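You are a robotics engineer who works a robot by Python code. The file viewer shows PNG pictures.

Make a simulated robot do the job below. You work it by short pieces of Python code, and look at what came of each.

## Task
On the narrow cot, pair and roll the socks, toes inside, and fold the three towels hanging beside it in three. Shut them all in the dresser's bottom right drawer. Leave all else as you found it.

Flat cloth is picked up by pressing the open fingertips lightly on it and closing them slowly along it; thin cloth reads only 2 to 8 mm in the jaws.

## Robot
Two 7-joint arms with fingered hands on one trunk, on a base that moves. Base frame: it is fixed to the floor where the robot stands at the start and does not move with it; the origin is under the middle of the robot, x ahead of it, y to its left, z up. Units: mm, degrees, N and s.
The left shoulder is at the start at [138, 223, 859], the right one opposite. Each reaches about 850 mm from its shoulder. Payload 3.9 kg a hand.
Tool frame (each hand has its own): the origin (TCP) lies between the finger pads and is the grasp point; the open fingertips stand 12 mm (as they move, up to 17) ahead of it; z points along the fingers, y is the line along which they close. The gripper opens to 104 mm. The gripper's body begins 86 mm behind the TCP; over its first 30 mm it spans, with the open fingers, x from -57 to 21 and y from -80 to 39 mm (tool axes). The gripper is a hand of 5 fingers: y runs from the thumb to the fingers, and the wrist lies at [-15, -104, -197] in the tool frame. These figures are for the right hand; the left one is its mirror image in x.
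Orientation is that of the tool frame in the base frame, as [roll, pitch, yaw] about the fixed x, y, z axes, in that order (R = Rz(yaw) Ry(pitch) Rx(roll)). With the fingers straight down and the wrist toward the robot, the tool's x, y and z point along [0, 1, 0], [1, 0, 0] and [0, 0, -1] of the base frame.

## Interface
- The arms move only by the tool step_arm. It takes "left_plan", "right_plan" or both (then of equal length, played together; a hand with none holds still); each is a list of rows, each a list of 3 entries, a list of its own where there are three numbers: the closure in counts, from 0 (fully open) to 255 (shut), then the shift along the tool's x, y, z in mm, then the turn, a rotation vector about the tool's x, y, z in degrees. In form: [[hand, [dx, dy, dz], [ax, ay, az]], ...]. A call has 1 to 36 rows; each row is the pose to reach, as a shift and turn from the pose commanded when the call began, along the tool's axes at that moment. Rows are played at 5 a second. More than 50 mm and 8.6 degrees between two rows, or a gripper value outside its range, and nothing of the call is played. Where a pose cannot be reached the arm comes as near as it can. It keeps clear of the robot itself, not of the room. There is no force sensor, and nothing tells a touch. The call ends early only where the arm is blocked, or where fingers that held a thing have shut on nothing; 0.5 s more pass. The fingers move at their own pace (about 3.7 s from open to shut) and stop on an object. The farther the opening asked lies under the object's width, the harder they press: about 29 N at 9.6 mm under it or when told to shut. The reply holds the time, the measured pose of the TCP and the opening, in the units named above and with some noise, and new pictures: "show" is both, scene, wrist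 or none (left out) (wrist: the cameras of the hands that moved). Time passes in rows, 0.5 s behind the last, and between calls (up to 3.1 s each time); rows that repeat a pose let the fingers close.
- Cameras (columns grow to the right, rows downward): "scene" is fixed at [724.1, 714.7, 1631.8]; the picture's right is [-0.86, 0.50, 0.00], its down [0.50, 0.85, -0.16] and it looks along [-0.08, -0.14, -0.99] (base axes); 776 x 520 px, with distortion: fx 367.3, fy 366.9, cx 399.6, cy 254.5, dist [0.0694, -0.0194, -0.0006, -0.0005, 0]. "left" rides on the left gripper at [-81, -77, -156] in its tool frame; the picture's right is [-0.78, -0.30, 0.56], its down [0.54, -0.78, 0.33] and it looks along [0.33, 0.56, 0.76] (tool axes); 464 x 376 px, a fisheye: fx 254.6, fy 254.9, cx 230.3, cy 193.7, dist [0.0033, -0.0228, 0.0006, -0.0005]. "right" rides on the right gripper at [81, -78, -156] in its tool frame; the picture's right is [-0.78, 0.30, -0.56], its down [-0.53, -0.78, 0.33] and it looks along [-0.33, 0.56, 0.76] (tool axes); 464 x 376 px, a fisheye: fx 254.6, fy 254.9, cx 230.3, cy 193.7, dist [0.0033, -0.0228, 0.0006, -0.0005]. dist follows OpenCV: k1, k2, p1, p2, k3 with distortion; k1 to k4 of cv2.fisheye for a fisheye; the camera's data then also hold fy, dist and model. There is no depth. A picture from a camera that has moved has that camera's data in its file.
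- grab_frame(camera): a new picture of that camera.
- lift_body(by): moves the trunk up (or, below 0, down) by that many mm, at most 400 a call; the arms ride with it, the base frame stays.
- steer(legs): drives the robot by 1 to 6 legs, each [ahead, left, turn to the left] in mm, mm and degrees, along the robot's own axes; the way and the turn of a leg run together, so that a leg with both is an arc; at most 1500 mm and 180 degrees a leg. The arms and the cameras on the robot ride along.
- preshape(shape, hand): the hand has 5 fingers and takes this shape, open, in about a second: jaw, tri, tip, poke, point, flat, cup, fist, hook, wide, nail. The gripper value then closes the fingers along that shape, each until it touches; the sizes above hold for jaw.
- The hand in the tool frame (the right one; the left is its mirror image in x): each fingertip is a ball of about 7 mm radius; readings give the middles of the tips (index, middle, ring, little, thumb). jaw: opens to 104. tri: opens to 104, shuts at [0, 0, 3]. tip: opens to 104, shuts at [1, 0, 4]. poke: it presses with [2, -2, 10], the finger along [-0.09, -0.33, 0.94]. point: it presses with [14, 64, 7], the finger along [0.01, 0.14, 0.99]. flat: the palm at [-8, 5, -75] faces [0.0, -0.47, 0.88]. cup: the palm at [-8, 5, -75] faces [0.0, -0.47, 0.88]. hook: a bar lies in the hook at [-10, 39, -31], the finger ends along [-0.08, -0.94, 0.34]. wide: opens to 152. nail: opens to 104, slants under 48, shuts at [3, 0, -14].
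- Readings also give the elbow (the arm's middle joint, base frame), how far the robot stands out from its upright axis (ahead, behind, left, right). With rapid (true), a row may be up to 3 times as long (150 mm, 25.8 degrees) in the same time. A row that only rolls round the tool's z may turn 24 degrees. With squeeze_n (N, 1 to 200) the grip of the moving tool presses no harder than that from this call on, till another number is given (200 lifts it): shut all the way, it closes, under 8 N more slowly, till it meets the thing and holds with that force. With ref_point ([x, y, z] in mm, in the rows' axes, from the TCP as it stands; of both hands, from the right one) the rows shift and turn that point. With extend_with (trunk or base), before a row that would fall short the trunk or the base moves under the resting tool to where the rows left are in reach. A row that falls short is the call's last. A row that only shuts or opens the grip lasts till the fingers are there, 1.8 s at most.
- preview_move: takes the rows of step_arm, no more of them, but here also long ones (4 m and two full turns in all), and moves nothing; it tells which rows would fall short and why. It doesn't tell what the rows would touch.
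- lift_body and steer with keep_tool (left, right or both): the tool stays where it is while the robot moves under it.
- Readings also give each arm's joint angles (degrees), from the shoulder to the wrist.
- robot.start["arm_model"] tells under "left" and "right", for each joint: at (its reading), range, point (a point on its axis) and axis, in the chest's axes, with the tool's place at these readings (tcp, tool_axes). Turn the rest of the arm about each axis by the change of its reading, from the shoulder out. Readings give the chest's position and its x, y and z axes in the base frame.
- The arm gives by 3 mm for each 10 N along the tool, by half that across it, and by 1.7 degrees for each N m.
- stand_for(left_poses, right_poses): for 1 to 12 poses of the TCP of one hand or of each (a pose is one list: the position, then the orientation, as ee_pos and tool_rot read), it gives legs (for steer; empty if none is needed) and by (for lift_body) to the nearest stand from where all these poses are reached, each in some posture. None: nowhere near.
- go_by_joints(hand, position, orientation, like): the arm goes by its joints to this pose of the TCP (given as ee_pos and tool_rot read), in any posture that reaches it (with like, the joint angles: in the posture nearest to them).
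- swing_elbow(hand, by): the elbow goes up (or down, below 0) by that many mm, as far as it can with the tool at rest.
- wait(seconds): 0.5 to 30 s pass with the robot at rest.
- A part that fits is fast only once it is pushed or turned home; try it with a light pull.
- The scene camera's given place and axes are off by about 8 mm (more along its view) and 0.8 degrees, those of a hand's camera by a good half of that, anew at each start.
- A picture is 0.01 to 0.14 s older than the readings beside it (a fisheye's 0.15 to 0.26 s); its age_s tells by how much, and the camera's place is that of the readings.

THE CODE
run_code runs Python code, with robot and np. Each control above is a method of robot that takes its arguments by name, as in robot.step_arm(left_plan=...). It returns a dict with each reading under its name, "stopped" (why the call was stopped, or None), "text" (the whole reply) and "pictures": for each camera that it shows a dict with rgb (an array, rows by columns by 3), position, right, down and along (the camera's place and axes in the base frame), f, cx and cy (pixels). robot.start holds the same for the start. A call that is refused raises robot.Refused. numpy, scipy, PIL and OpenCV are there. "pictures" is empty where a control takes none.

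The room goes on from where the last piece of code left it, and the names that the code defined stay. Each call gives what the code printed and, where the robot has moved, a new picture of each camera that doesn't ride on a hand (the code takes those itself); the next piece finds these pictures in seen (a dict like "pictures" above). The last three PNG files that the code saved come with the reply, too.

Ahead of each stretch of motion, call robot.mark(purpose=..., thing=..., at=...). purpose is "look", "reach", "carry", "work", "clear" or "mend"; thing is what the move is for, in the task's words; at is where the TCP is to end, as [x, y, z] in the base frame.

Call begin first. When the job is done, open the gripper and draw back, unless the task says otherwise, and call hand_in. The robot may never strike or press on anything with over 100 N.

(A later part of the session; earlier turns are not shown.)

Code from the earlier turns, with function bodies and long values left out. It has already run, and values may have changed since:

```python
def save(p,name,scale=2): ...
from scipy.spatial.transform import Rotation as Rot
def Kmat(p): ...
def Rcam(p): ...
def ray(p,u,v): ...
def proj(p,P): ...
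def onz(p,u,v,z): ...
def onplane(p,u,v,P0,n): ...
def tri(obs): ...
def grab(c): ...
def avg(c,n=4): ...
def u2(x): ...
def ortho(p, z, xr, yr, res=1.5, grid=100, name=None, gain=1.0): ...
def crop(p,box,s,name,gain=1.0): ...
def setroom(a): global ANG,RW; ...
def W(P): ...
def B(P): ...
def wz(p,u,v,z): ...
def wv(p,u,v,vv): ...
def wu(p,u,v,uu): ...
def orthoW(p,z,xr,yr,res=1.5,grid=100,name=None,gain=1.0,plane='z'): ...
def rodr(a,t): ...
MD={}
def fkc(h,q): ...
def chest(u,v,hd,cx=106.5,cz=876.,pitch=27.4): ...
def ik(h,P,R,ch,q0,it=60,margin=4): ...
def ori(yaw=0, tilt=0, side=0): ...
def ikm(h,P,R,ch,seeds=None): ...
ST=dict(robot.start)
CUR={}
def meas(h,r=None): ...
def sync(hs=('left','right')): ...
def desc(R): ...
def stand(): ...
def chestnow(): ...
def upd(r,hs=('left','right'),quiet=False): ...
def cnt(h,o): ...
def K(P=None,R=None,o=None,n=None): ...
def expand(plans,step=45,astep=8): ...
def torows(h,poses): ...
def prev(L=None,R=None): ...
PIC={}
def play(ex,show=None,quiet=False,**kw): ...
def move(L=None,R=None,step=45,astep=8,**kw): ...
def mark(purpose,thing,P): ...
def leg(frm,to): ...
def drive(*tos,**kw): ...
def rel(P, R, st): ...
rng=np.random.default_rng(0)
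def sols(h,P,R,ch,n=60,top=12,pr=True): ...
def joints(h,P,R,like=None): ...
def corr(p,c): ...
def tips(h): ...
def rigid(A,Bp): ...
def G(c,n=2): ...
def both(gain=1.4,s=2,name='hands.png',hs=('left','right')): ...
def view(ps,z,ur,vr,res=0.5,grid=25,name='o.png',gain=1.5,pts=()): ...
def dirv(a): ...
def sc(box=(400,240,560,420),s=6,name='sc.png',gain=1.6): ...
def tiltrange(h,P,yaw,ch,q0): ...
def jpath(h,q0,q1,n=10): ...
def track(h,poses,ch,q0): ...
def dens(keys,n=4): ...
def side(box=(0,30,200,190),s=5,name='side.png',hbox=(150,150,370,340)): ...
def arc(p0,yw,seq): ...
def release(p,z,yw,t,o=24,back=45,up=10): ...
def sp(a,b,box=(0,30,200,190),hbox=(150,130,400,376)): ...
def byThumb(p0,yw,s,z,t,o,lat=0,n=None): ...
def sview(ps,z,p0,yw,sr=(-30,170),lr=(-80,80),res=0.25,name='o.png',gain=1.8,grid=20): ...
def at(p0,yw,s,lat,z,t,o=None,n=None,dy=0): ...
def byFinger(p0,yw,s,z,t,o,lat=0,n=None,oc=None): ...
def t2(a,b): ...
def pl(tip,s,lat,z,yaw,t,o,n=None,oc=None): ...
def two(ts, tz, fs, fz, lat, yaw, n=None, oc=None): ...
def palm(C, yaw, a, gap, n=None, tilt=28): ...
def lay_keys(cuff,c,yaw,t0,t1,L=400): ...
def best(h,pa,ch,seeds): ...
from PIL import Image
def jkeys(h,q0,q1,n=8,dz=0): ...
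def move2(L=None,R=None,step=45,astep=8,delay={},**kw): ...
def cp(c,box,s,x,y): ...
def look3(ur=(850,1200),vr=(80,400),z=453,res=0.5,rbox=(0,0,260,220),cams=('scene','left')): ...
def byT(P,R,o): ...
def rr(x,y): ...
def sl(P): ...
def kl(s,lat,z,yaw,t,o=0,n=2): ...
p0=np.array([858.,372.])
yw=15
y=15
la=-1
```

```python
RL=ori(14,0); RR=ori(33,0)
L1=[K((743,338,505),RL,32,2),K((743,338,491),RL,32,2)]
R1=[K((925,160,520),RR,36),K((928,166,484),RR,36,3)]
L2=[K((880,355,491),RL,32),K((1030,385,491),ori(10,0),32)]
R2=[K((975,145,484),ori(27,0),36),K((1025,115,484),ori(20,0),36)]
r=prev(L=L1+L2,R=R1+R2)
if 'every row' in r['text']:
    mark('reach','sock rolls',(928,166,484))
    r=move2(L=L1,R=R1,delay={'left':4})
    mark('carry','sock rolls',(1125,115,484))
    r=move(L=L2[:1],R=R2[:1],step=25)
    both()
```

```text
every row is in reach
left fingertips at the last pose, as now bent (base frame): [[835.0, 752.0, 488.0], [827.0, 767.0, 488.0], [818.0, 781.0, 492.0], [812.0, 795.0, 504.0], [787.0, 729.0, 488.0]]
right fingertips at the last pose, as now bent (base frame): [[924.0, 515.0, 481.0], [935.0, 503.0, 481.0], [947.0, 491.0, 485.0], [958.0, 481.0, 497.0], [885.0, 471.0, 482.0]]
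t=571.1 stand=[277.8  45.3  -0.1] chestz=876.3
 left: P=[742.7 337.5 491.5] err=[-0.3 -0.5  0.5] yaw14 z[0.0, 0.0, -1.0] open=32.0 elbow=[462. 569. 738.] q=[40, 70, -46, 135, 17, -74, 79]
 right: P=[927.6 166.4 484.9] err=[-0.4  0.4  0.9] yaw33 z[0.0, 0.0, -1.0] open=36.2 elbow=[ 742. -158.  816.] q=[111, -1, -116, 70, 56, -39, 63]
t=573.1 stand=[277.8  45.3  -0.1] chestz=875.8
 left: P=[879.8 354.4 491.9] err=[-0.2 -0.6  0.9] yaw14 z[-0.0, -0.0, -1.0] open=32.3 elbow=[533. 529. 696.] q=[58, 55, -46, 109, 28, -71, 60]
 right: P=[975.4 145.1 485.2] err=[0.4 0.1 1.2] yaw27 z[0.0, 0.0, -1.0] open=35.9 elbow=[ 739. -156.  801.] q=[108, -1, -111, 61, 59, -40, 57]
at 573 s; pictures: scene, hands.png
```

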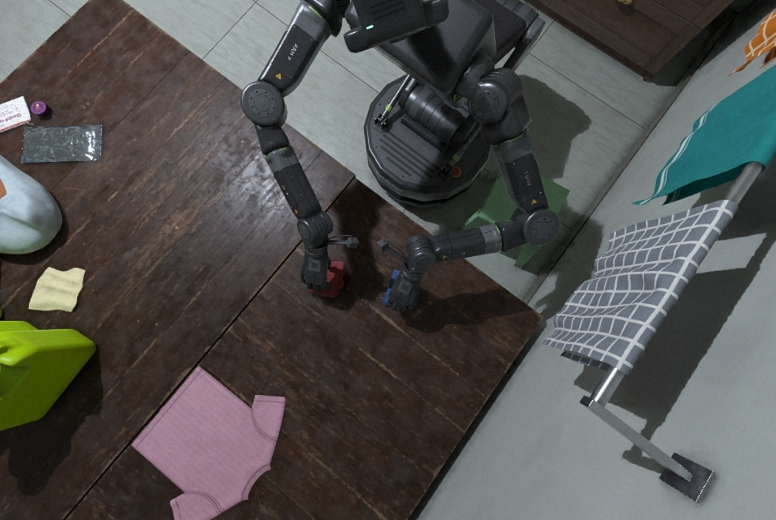

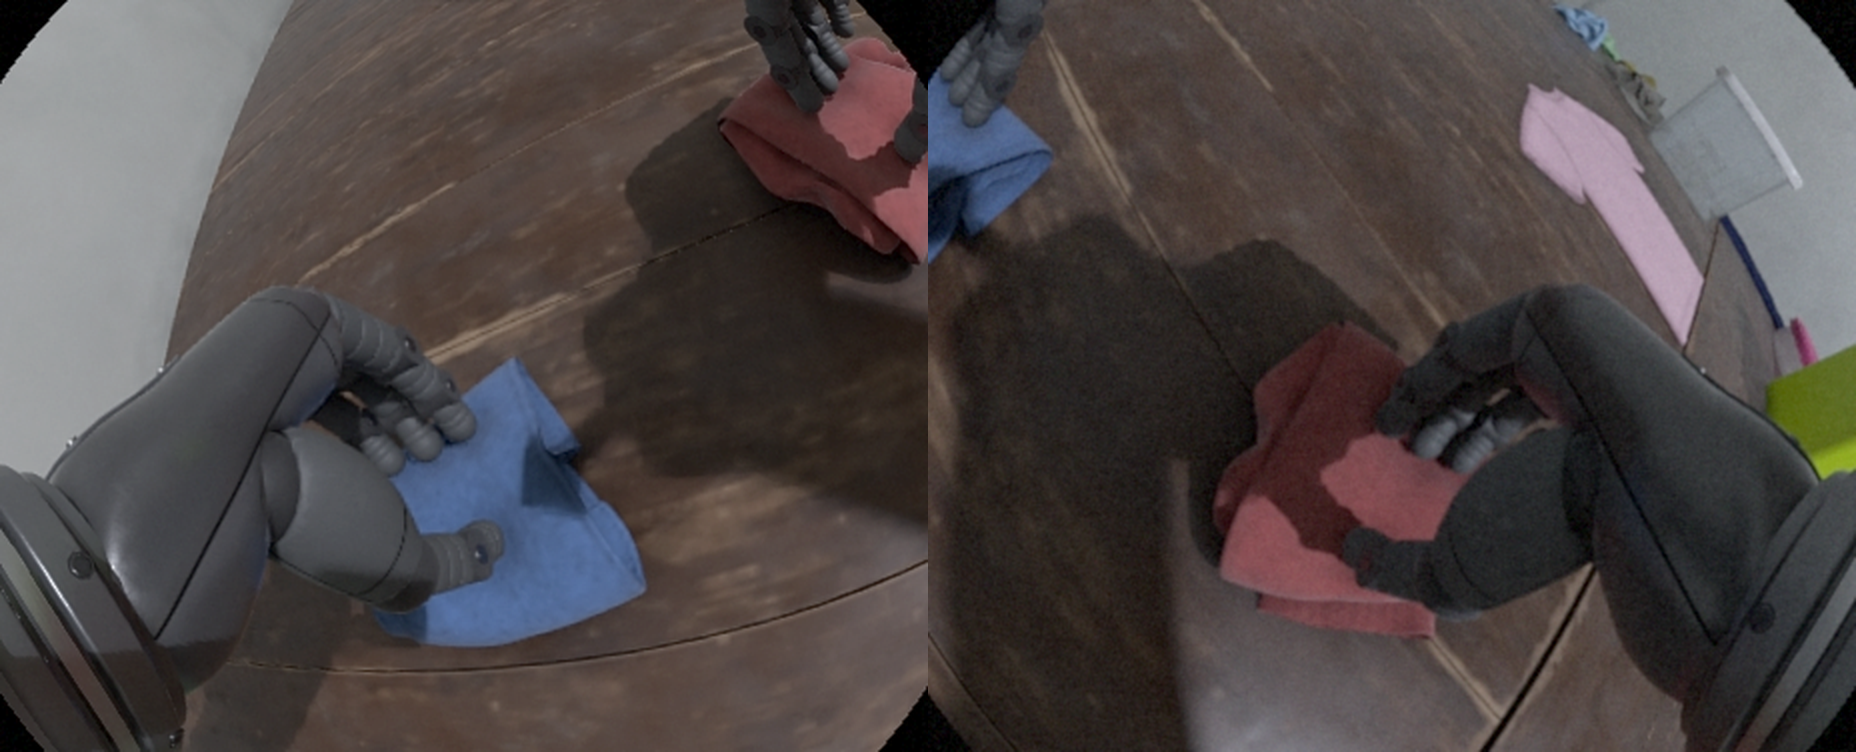

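```python
def poses(ks): return [(k['P'],k['R']) for k in ks]
def chk(h,ks,ch,q0,step=40):
    # dense tracking from the first key
    out=[(ks[0]['P'],ks[0]['R'])]
    for a,b in zip(ks[:-1],ks[1:]):
        rv=Rot.from_matrix(a['R'].T@b['R']).as_rotvec(); n=max(1,int(np.linalg.norm(b['P']-a['P'])/step),int(np.degrees(np.linalg.norm(rv))/8))
        out+=[(a['P']+(b['P']-a['P'])*j/n,a['R']@Rot.from_rotvec(rv*j/n).as_matrix()) for j in range(1,n+1)]
    E,m,ev,qs=track(h,out,ch,q0); return E,m,ev,qs
def best(h,P,R,ch,n=14,seed=None):
    res=[]
    seeds=([seed] if seed is not None else [])+[rng.uniform(MD[h]['rng'][:,0]*.6,MD[h]['rng'][:,1]*.6) for _ in range(n)]
    for s in seeds:
        q,e_,pts=ik(h,P,R,ch,s,it=80)
        m=np.minimum(q-MD[h]['rng'][:,0],MD[h]['rng'][:,1]-q).min()
        res.append((e_>1,-m,e_,q,pts[3]))
    res.sort(key=lambda t:(t[0],t[1] if not t[0] else t[2])); return res[0]
for st in [(375,53,65),(375,53,80),(375,-20,75),(375,-60,80)]:
    ch=chest(*st); print(st)
    for h,P in (('left',(540,640,840)),('right',(790,640,840))):
        for t in (120,140):
            b=best(h,P,ori(90,t),ch); print('  ',h,t,round(b[2]),round(-b[1]),b[3].round().astype(int).tolist(),b[4].round())
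for st in [(375,53,0),(375,53,10),(375,100,0)]:
    ch=chest(*st); print(st)
    for nm,u,z,t in (('far',975,640,70),('H',830,475,50),('F',665,462,70),('Fend',955,475,-45)):
        o=[]
        for h,v in (('left',310),('right',60)):
            b=best(h,(u,v,z),ori(0,t),ch,8); o.append(f'{h} e{b[2]:.0f} m{-b[1]:.0f} {b[3].round().astype(int).tolist()}')
        print('  ',nm,*o)
```

```text
(375, 53, 65)
   left 120 0 32 [67, 22, -66, 100, -111, -83, 87] [223. 506. 627.]
   left 140 0 35 [58, 12, -42, 84, 31, 79, -65] [256. 457. 588.]
   right 120 0 49 [68, 26, -47, 79, 49, 63, -11] [841. 221. 640.]
   right 140 0 28 [72, 7, -32, 52, 27, 87, 5] [767. 293. 640.]
(375, 53, 80)
   left 120 0 24 [71, 1, -70, 83, -116, -79, 96] [230. 455. 626.]
   left 140 0 20 [73, -3, -64, 64, -139, -89, 114] [254. 458. 636.]
   right 120 0 51 [46, 37, -17, 93, 43, 57, -7] [824. 222. 611.]
   right 140 0 38 [55, 15, -1, 72, 13, 77, 14] [729. 302. 588.]
(375, -20, 75)
   left 120 0 29 [73, 6, -62, 75, -116, -77, 106] [244. 409. 637.]
   left 140 0 22 [77, -1, -56, 52, -138, -92, 124] [281. 416. 657.]
   right 120 0 47 [73, 32, -48, 70, 55, 68, -10] [839. 221. 668.]
   right 140 0 22 [78, -1, 14, 36, -13, 92, 22] [694. 314. 665.]
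(375, -60, 80)
   left 120 0 17 [76, -6, -56, 58, 56, 76, -62] [272. 355. 653.]
   left 140 3 4 [93, -19, -88, 10, -102, -108, 139] [351. 367. 734.]
   right 120 0 51 [69, 28, -31, 63, 41, 64, -1] [799. 218. 651.]
   right 140 0 12 [88, 8, -1, 14, 4, 102, 18] [715. 320. 719.]
(375, 53, 0)
   far left e0 m24 [14, 8, 4, 120, -15, 0, 24] right e0 m11 [20, -12, -32, 107, -109, -26, 86]
   H left e0 m25 [-14, 15, 0, 119, 49, 12, -37] right e0 m17 [-3, -6, -36, 106, -116, -32, 96]
   F left e0 m33 [-30, 10, 0, 100, 11, 65, -2] right e0 m33 [-4, 10, -61, 88, 41, 79, -60]
   Fend left e0 m21 [83, 36, -61, 71, 66, -94, 29] right e0 m25 [92, 4, -77, 56, 70, -90, 50]
(375, 53, 10)
   far left e0 m30 [24, 14, -15, 114, -78, -9, 88] right e0 m29 [31, 15, -44, 115, -86, -56, 81]
   H left e0 m27 [-4, 12, -8, 117, 42, 4, -36] right e0 m24 [35, 26, -81, 111, 104, 91, -87]
   F left e0 m42 [-18, 31, -25, 102, 32, 64, -23] right e0 m23 [-18, 0, -39, 89, 26, 77, -47]
   Fend left e0 m16 [84, 15, -53, 57, 52, -99, 20] right e0 m17 [82, 19, -61, 72, 60, -98, 54]
(375, 100, 0)
   far left e0 m23 [33, 47, -43, 121, 105, 53, -76] right e0 m31 [29, 9, -42, 113, -87, -42, 81]
   H left e0 m24 [-9, 25, -18, 120, 81, 29, -69] right e0 m33 [4, 11, -44, 111, -97, -45, 90]
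   F left e0 m25 [-30, 2, -1, 101, 2, 64, -2] right e0 m20 [-24, -3, -27, 93, 8, 66, -30]
   Fend left e0 m26 [90, 33, -74, 72, 73, -89, 36] right e0 m14 [81, 7, -55, 63, 51, -101, 43]
at 573 s; pictures: none, as the robot has not moved
```

```python
r=move(L=L2[1:],R=R2[1:],step=30)
r=drive((370,50,0))
PL,PR=CUR['left'][0].copy(),CUR['right'][0].copy()
mark('clear','sock rolls',PR+[-40,0,110])
r=move(L=[K(PL+[0,0,35],None,40),K(PL+[-50,-10,110],ori(6,16),50)],R=[K(PR+[0,0,35],None,42),K(PR+[-50,-10,115],ori(12,16),50)])
both()
```

```text
t=575.0 stand=[277.8  45.3   0. ] chestz=875.7
 left: P=[1029.6  384.4  491.5] err=[-0.4 -0.6  0.5] yaw10 z[-0.0, 0.0, -1.0] open=32.3 elbow=[629. 460. 697.] q=[77, 39, -47, 69, 37, -59, 34]
 right: P=[1024.8  115.5  484.4] err=[-0.2  0.5  0.4] yaw20 z[-0.0, 0.0, -1.0] open=36.3 elbow=[ 734. -149.  778.] q=[104, -2, -102, 48, 60, -43, 47]
t=579.1 stand=[374.1  48.4  -0.1] chestz=875.7
 left: P=[1123.1  388.7  491.3] err=[0. 0. 0.] yaw10 z[0.0, 0.0, -1.0] open=32.3 elbow=[722. 465. 697.] q=[77, 39, -47, 70, 36, -59, 34]
 right: P=[1118.3  119.6  484.5] err=[0. 0. 0.] yaw20 z[-0.0, 0.0, -1.0] open=35.4 elbow=[ 827. -145.  778.] q=[104, -2, -102, 48, 60, -43, 47]
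t=580.3 stand=[374.   48.5  -0.1] chestz=875.6
 left: P=[1072.6  378.4  601.4] err=[-0.5 -0.3  0.1] yaw6 z[0.27, 0.03, -0.96] open=49.4 elbow=[657. 529. 715.] q=[68, 54, -41, 103, 29, -61, 47]
 right: P=[1067.   109.4  600.1] err=[-1.3 -0.3  0.6] yaw12 z[0.27, 0.06, -0.96] open=49.1 elbow=[ 834. -224.  832.] q=[114, 12, -102, 89, 31, -63, 87]
at 580 s; pictures: scene, hands.png
```

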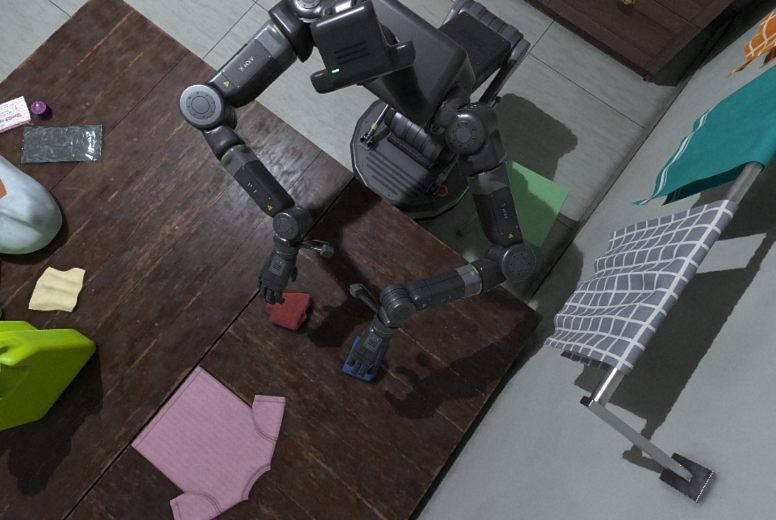

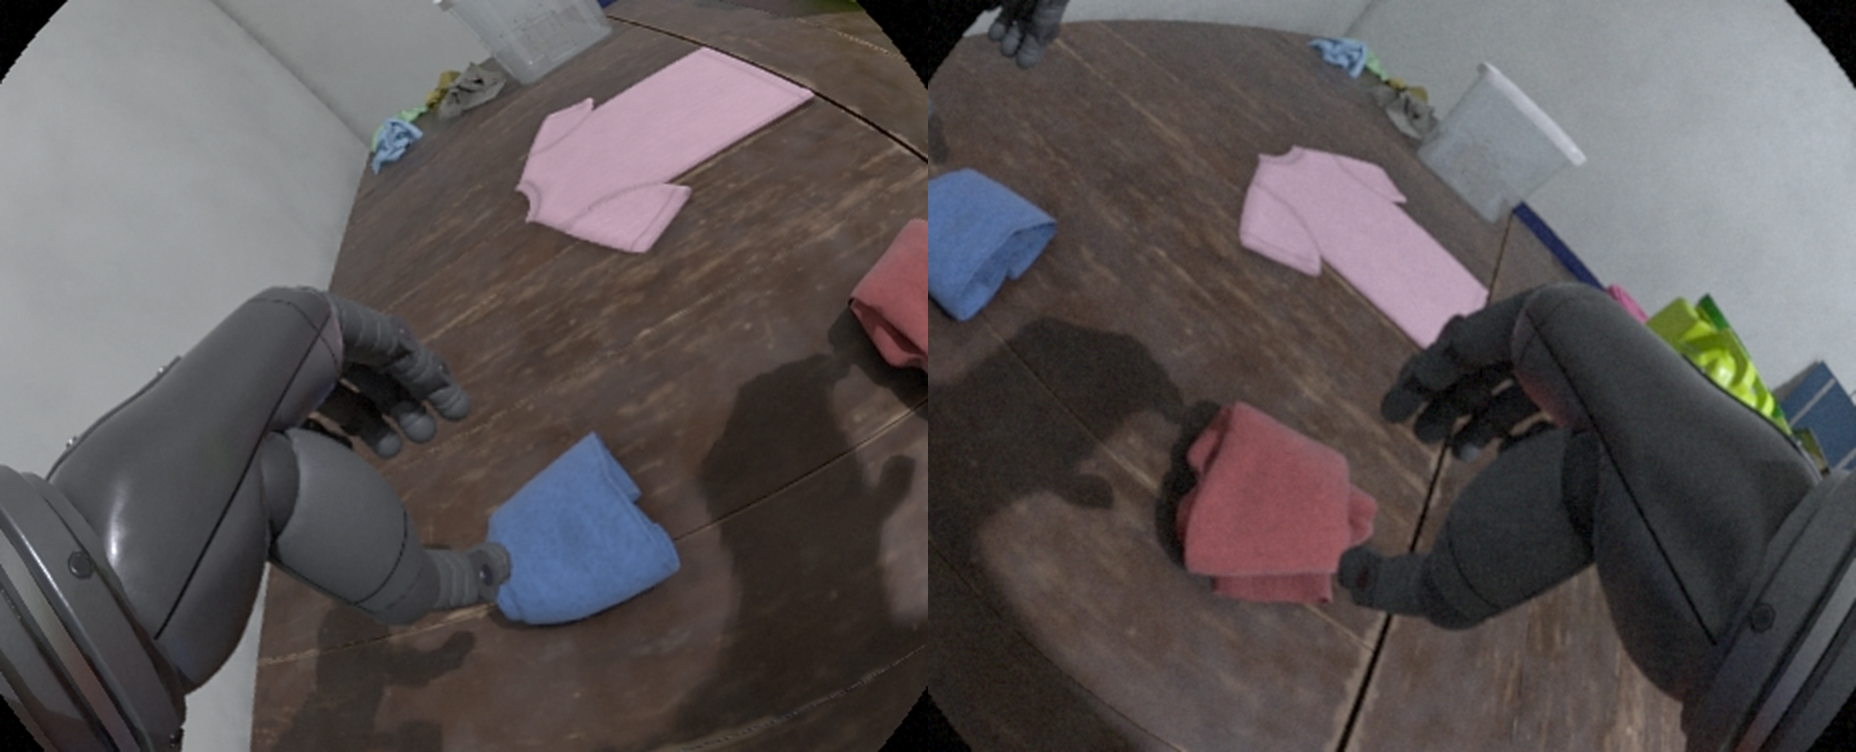

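```python
sp=robot.start['pictures']
Image.fromarray(np.hstack([sp['left']['rgb'],sp['right']['rgb']])).resize((1856,752),Image.LANCZOS).save('a.png')
PIC['left']=G('left',6); crop(PIC['left'],(170,10,290,100),10,'b.png',1.4)
PIC['scene']=G('scene',4); p=PIC['scene']
crop(p,(520,0,776,420),3,'s.png',1.3)
for nm,(x,y_) in dict(gray_near=(609,233),gray_far=(544,343),teal_far=(633,203),gray_top_near=(735,202),gray_top_far=(624,373)).items():
    print(nm,[wv(p,x,y_,v).round() for v in (620,640,660)])
```

```text
gray_near [array([557., 620., 917.]), array([524., 640., 855.]), array([491., 660., 793.])]
gray_far [array([818., 620., 970.]), array([807., 640., 913.]), array([796., 660., 855.])]
teal_far [array([486., 620., 928.]), array([446., 640., 866.]), array([406., 660., 805.])]
gray_top_near [array([ 594.,  620., 1202.]), array([ 564.,  640., 1165.]), array([ 534.,  660., 1128.])]
gray_top_far [array([ 835.,  620., 1208.]), array([ 826.,  640., 1172.]), array([ 817.,  660., 1135.])]
at 580 s; pictures: a.png, b.png, s.png
```

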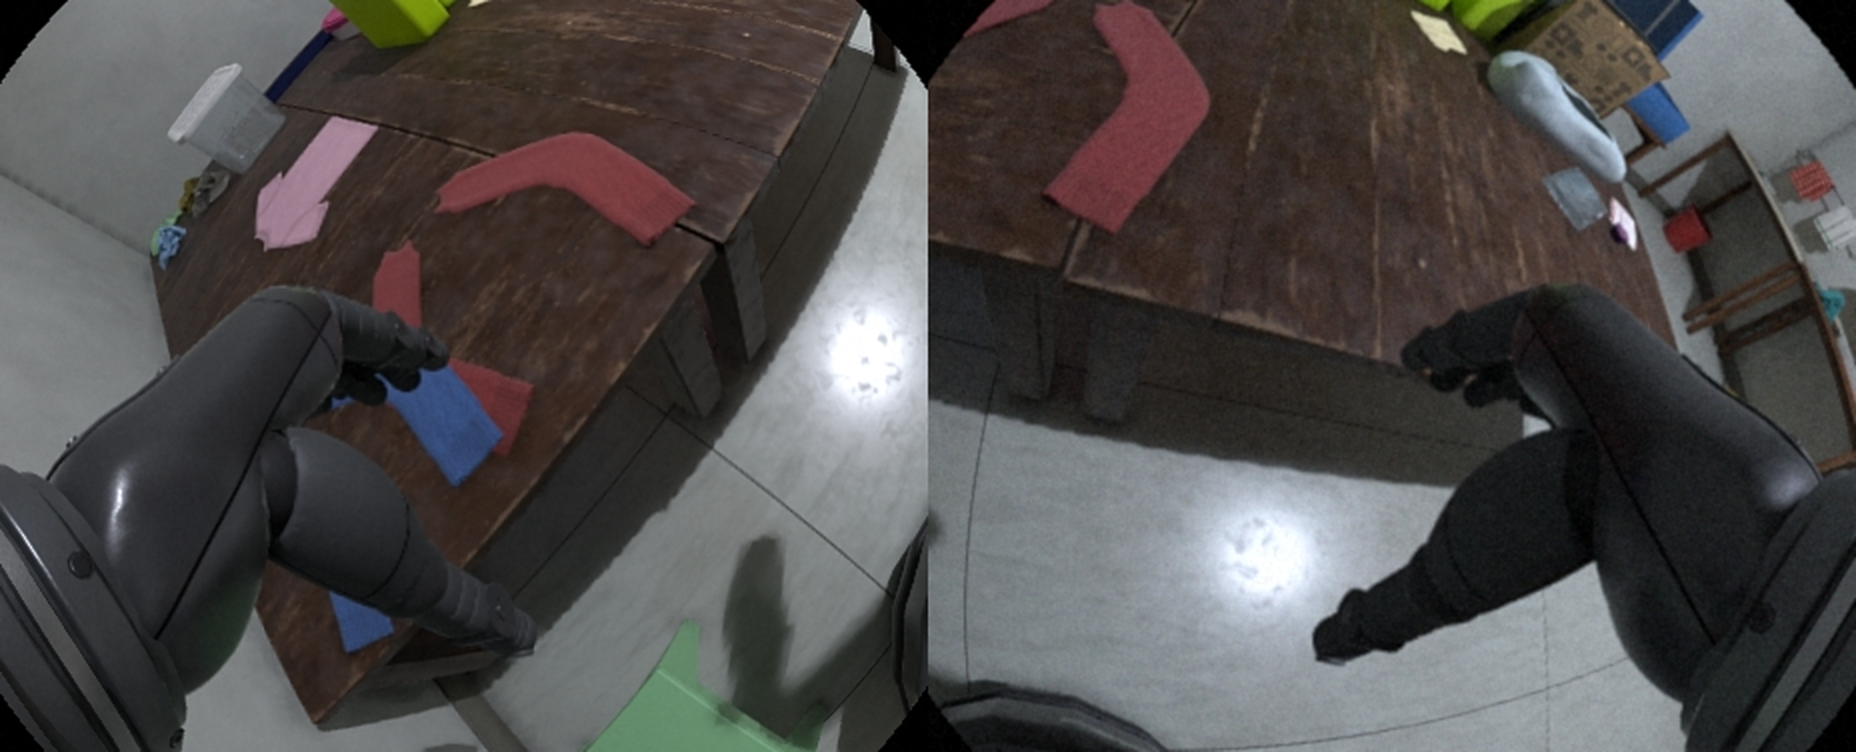

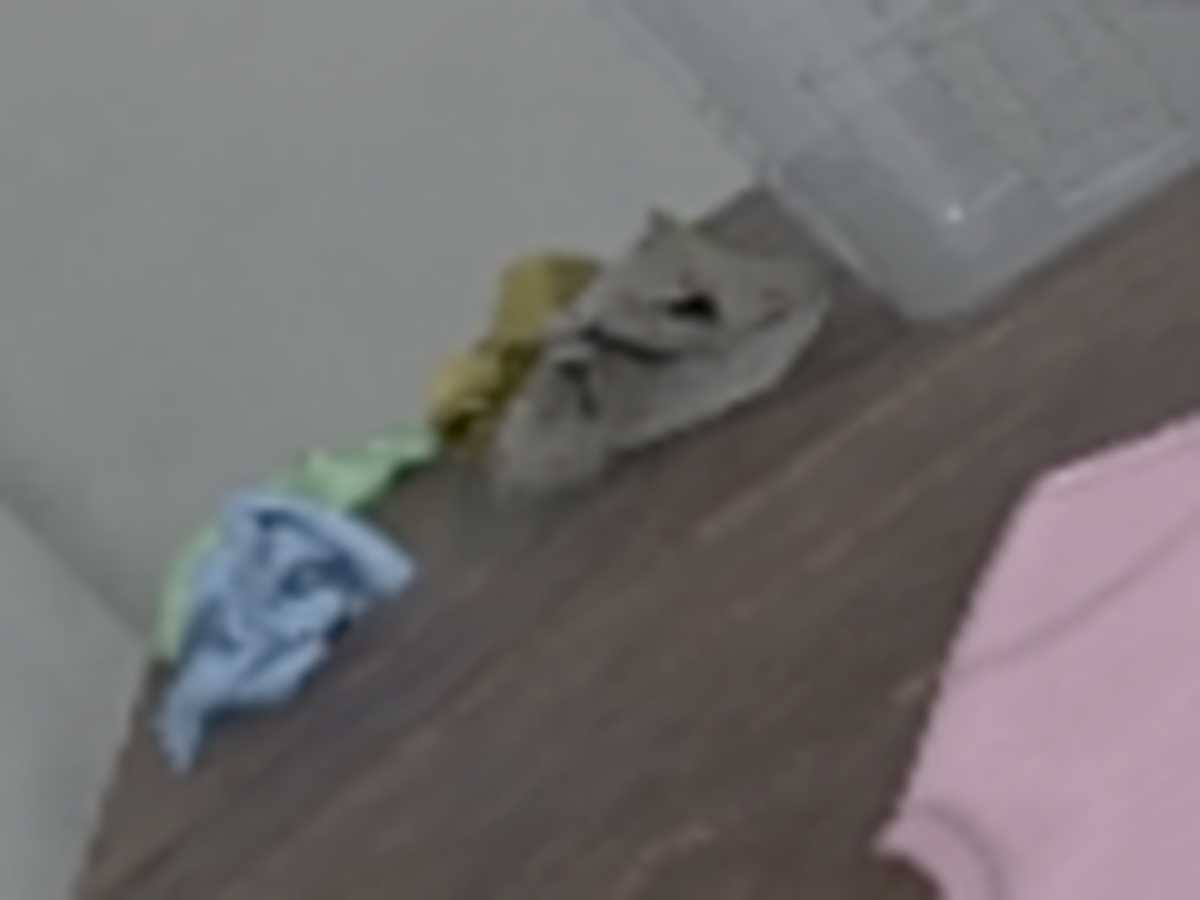

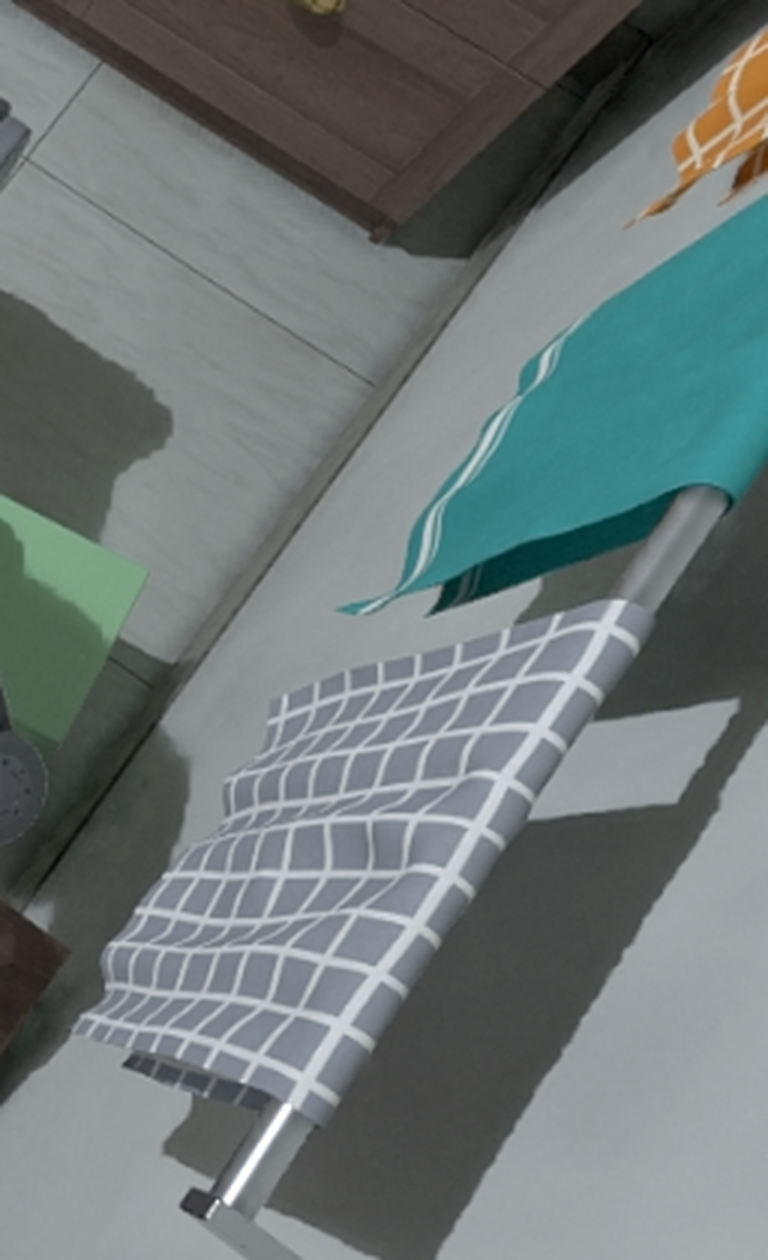

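```python
def RF(x,y_,z,yaw,t,o=None,n=None,st=None,side=0):
    u,v,hd=stand() if st is None else st
    return K((*(np.array([u,v])+x*dirv(hd)+y_*dirv(hd+90)),z),ori(hd+yaw,t,side),o,n)
L=[RF(600,230,690,8,55,56),RF(460,75,770,14,110,60)]
R=[RF(620,-50,690,10,55,56),RF(530,-170,770,14,110,60)]
r=prev(L=L,R=R)
ch=chestnow()
for h,ks in (('left',L),('right',R)):
    E,m,ev,qs=chk(h,[K(*CUR[h])]+ks,ch,ST[h+'_joint angles']); print(h,E,m,ev,qs[-1].round())
if 'every row' in r['text']:
    mark('reach','gray towel',(790,640,840))
    r=move(L=L,R=R,step=48,astep=8.4)
```

```text
every row is in reach
left fingertips at the last pose, as now bent (base frame): [[724.0, 417.0, 801.0], [714.0, 431.0, 801.0], [701.0, 443.0, 800.0], [683.0, 448.0, 798.0], [738.0, 436.0, 740.0]]
right fingertips at the last pose, as now bent (base frame): [[873.0, 225.0, 801.0], [883.0, 212.0, 802.0], [890.0, 196.0, 801.0], [889.0, 177.0, 798.0], [894.0, 233.0, 740.0]]
left 0 8 536 [  41.   24.  -68.  120. -125.  -78.   86.]
right 0 4 -220 [ 104.   48. -129.  119.  -94. -111.  124.]
t=583.8 stand=[374.1  48.4  -0.1] chestz=876.1
 left: P=[835.  122.4 770.2] err=[ 0.9 -0.4  0.2] yaw14 z[0.91, 0.23, 0.34] open=58.9 elbow=[594. 387. 563.] q=[42, 24, -69, 120, -124, -79, 85]
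 right: P=[ 902.7 -123.6  769.3] err=[-1.1 -1.3 -0.7] yaw14 z[0.91, 0.22, 0.34] open=58.9 elbow=[ 692. -427.  756.] q=[90, 54, -112, 119, -100, -100, 125]
at 584 s; pictures: scene
```

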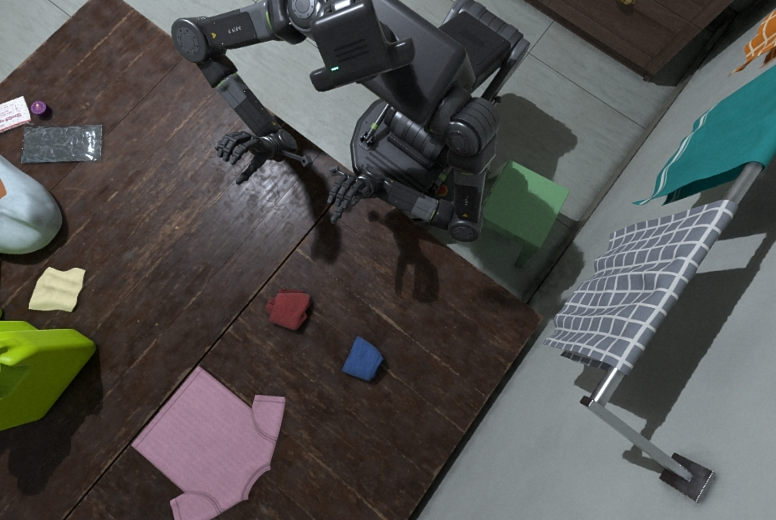

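```python
r=drive((372,45,72))
both(); PIC['scene']=G('scene',4)
```

```text
t=587.4 stand=[371.1  48.1  71.8] chestz=876.1
 left: P=[443.1 507.6 770. ] err=[0. 0. 0.] yaw86 z[0.06, 0.94, 0.34] open=58.9 elbow=[117. 360. 563.] q=[42, 24, -69, 120, -124, -79, 85]
 right: P=[697.5 496.4 769.5] err=[0. 0. 0.] yaw86 z[0.07, 0.94, 0.34] open=58.9 elbow=[922. 203. 756.] q=[90, 54, -112, 119, -100, -100, 125]
at 587 s; pictures: scene, hands.png
```

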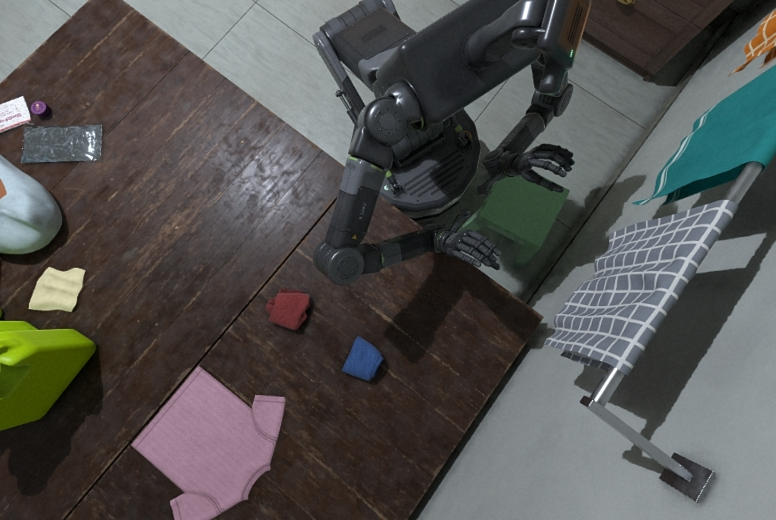

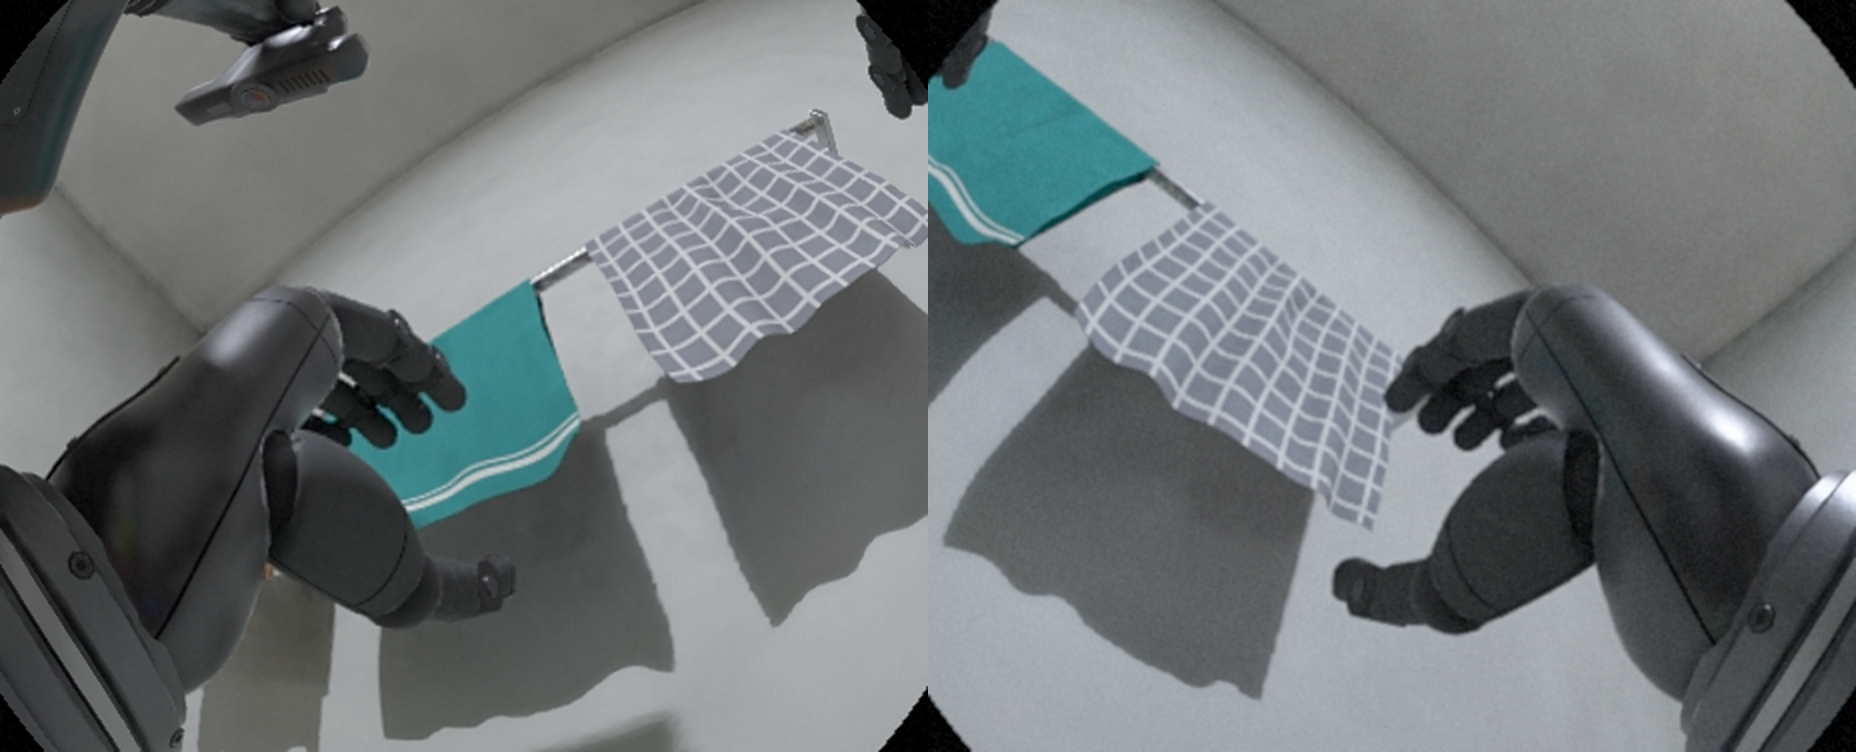

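```python
PIC['left']=G('left',5); PIC['right']=G('right',8)
crop(PIC['left'],(280,40,464,220),6,'a.png',1.3)
crop(PIC['right'],(55,90,255,280),6,'b.png',1.3)
crop(PIC['scene'],(535,190,695,380),6,'s.png',1.3)
```

```text
at 587 s; pictures: a.png, b.png, s.png
```

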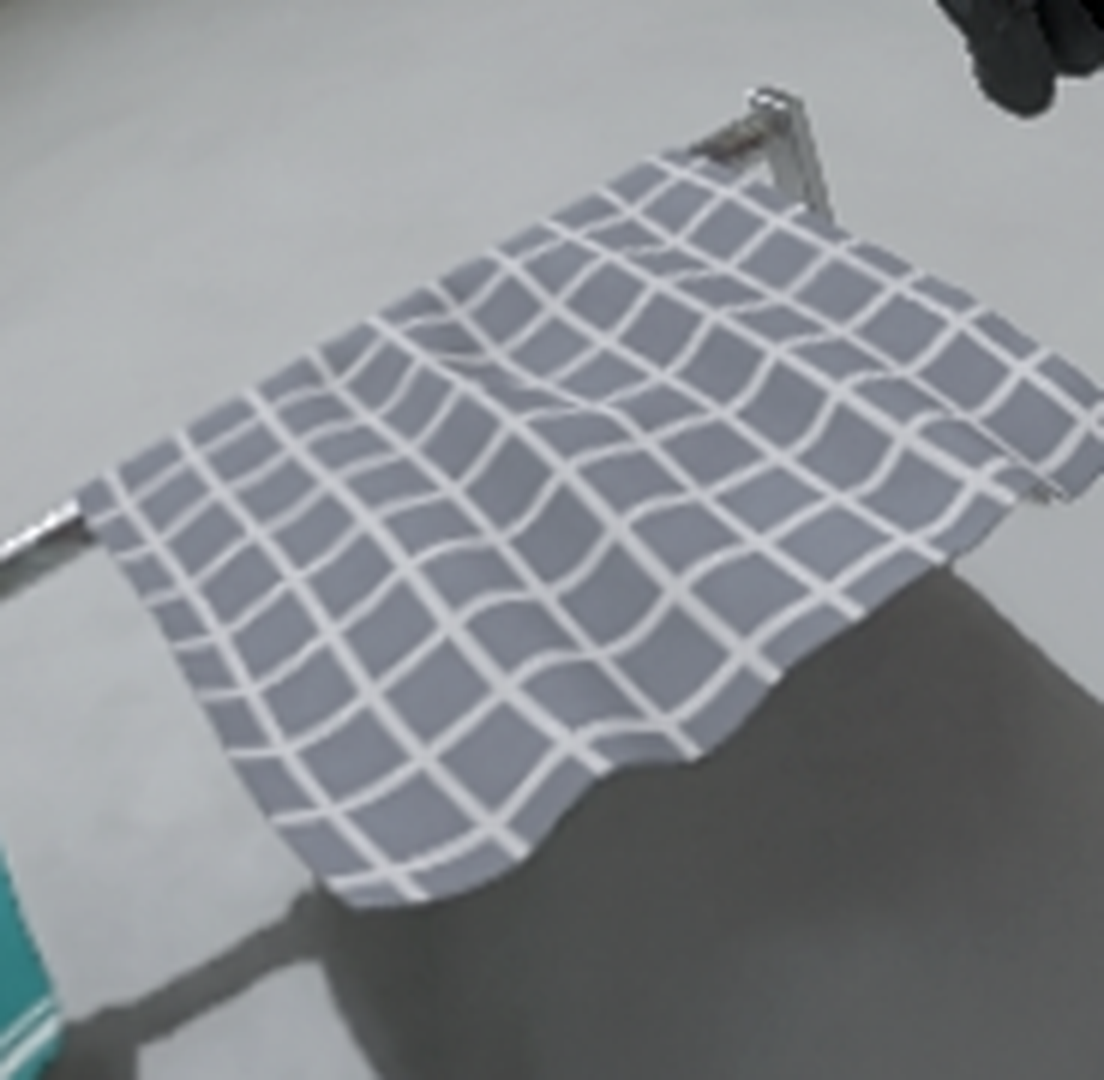

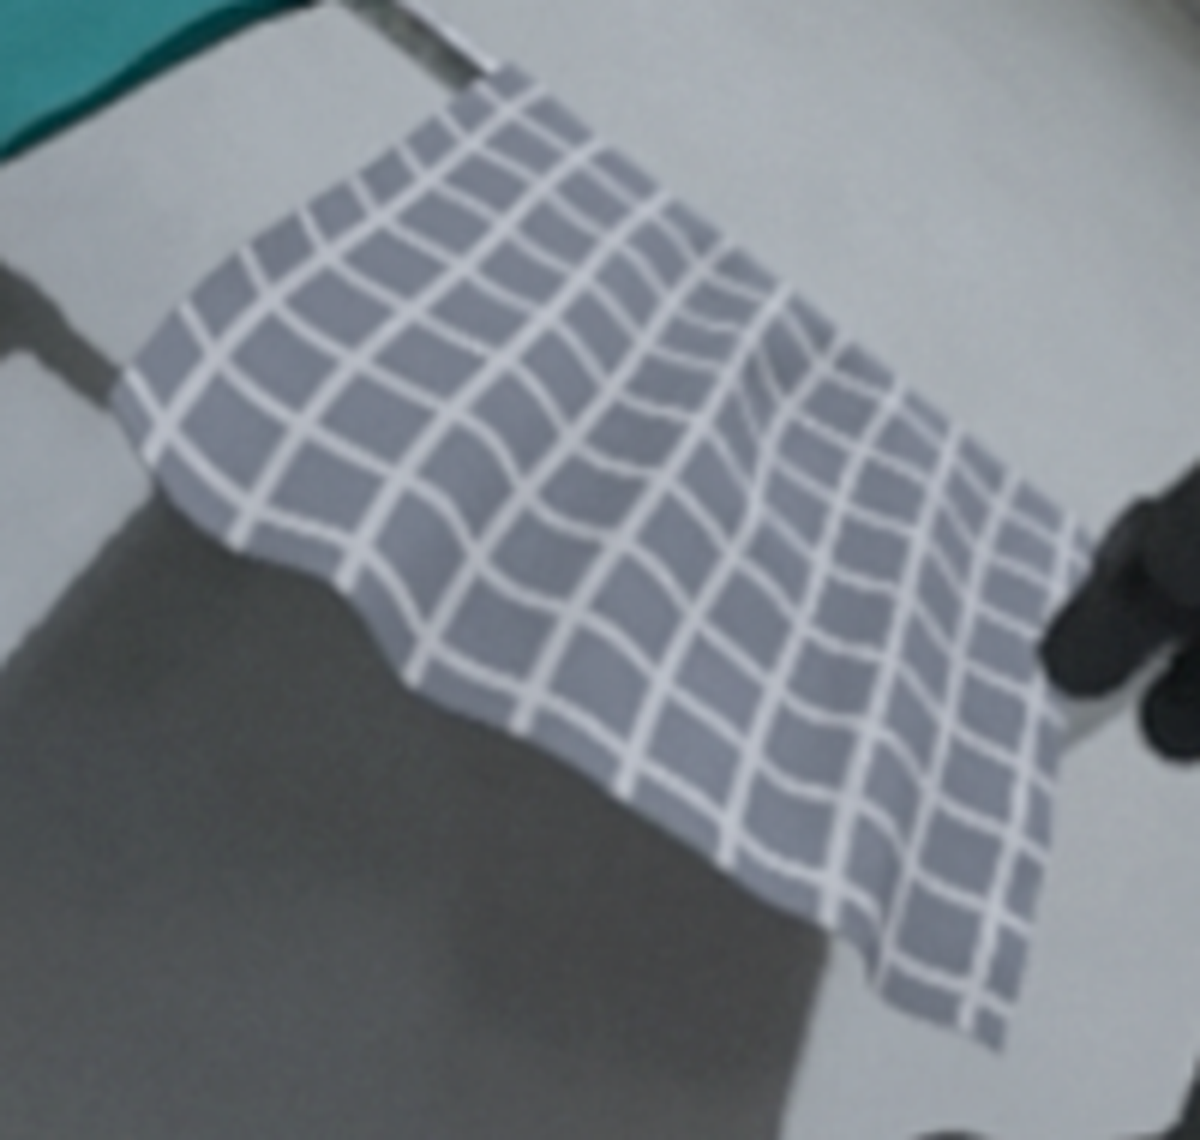

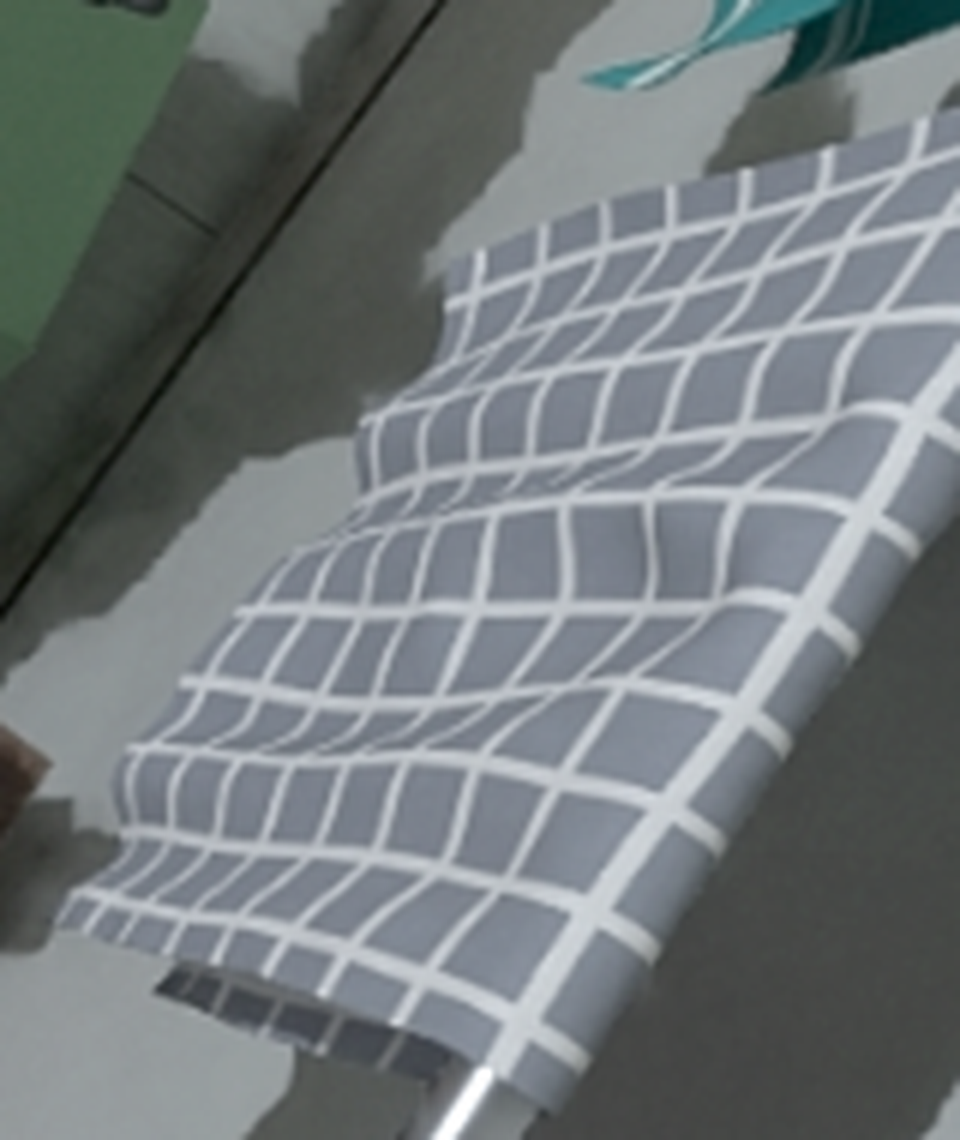

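```python
bl,br,bs=(280,40),(55,90),(535,190)
def T3(nm,l=None,r_=None,s=None,sl=6,sr=6,ss=6):
    ob=[]
    if l: ob.append(cp('left',bl,sl,*l))
    if r_: ob.append(cp('right',br,sr,*r_))
    if s: ob.append(cp('scene',bs,ss,*s))
    X,e=tri(ob); X=W(X); print(nm,X.round(1),e); return X
T3('c0',(350,905),(110,397),(447,262)); T3('s1',(422,900),(150,462),(447,305)); T3('s2',(522,857),(235,548))
T3('r2s1',(335,815),(217,356)); T3('r2s2',(428,762),(302,428));T3('r8s1',(135,510),(480,130))
T3('s9',(1060,500),(875,985),(122,832)); T3('s10',None,(965,1027),(72,893)); T3('c1',None,(1003,1052),(53,927)); T3('r1s10',(1090,420),(978,998),(100,897)); T3('r2s10',(1022,368),(997,915))
T3('top0',(78,497),(500,62))
```

```text
c0 [538.7 632.7 878.1] [2.7, 2.0, 1.5]
s1 [553.2 641.2 877.6] [3.6, 1.4, 3.4]
s2 [580.6 638.1 869.2] [0.7, 0.7]
r2s1 [549.7 629.7 903.6] [0.0, 0.0]
r2s2 [575.9 632.3 905.1] [0.4, 0.4]
r8s1 [ 555.3  620.1 1043.9] [4.9, 4.9]
s9 [767.5 650.8 878.9] [3.0, 0.7, 3.6]
s10 [793.3 649.  880.7] [2.7, 2.7]
c1 [806.6 649.8 880.6] [3.2, 3.2]
r1s10 [796.2 648.8 892.5] [5.9, 2.7, 8.4]
r2s10 [791.  634.1 908.8] [0.8, 0.8]
top0 [ 543.7  620.5 1077.5] [1.4, 1.4]
at 587 s; pictures: none, as the robot has not moved
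```

```python
_,x,y_=cp('scene',bs,6,153,990); print([wv(PIC['scene'],x,y_,v).round() for v in (650,660,670,680)])
Rg=ori(90,132)
GL=np.array([562.,643,906]); GR=np.array([785.,649,908])
L=[K(GL+[-25,-60,-75],ori(89,126),60),K(GL+[0,-4,-42],Rg,60),K(GL,Rg,60,2)]
R=[K(GR+[-22,-70,-78],ori(89,126),60),K(GR+[0,-4,-42],Rg,60),K(GR,Rg,60,2)]
r=prev(L=L,R=R)
ch=chestnow()
for h,ks in (('left',L),('right',R)):
    E,m,ev,qs=chk(h,[K(*CUR[h])]+ks,ch,ST[h+'_joint angles']); print(h,E,m,ev,qs[-1].round())
```

```text
[array([818., 650., 975.]), array([813., 660., 949.]), array([808., 670., 924.]), array([804., 680., 899.])]
every row is in reach
left fingertips at the last pose, as now bent (base frame): [[293.0, 788.0, 936.0], [277.0, 782.0, 936.0], [263.0, 773.0, 934.0], [254.0, 757.0, 928.0], [269.0, 832.0, 880.0]]
right fingertips at the last pose, as now bent (base frame): [[486.0, 874.0, 938.0], [502.0, 880.0, 938.0], [519.0, 884.0, 936.0], [535.0, 880.0, 929.0], [473.0, 922.0, 882.0]]
left 0 24 487 [  74.    7.  -60.   83. -125.  -75.  100.]
right 0 11 302 [105.  38. -99.  76. -92. -98. 159.]
at 587 s; pictures: scene
```

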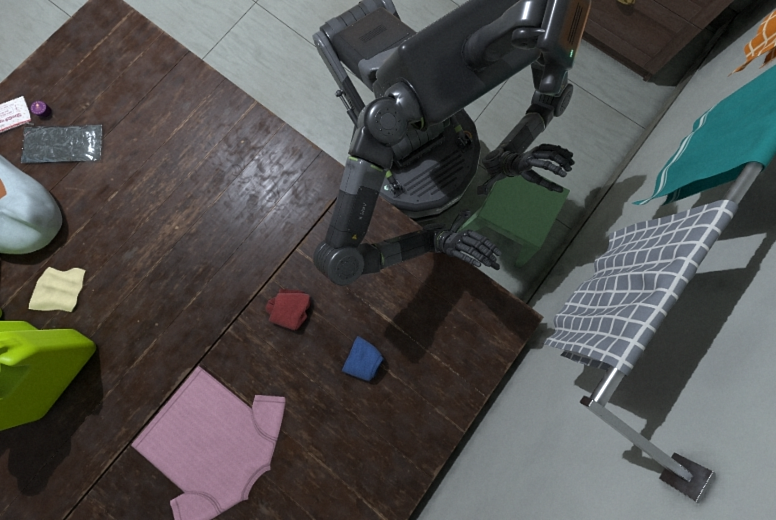

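```python
GL=np.array([561.,641,903]); GR=np.array([786.,647,905])
L=[K(GL+[-25,-60,-75],ori(89,126),60),K(GL+[0,-4,-42],Rg,60),K(GL,Rg,54,2)]
R=[K(GR+[-22,-70,-78],ori(89,126),60),K(GR+[0,-4,-42],Rg,60),K(GR,Rg,54,2)]
r=move(L=L,R=R,step=35)
both()
```

```text
t=590.2 stand=[371.1  48.1  71.8] chestz=876.1
 left: P=[560.8 639.6 903. ] err=[-0.2 -1.4  0. ] yaw90 z[0.0, 0.74, 0.67] open=53.2 elbow=[256. 487. 642.] q=[74, 7, -60, 85, -125, -75, 99]
 right: P=[786.2 646.5 905. ] err=[ 0.2 -0.5  0. ] yaw90 z[0.0, 0.74, 0.67] open=53.7 elbow=[888. 292. 789.] q=[102, 39, -95, 78, -94, -97, 159]
at 590 s; pictures: scene, hands.png
```

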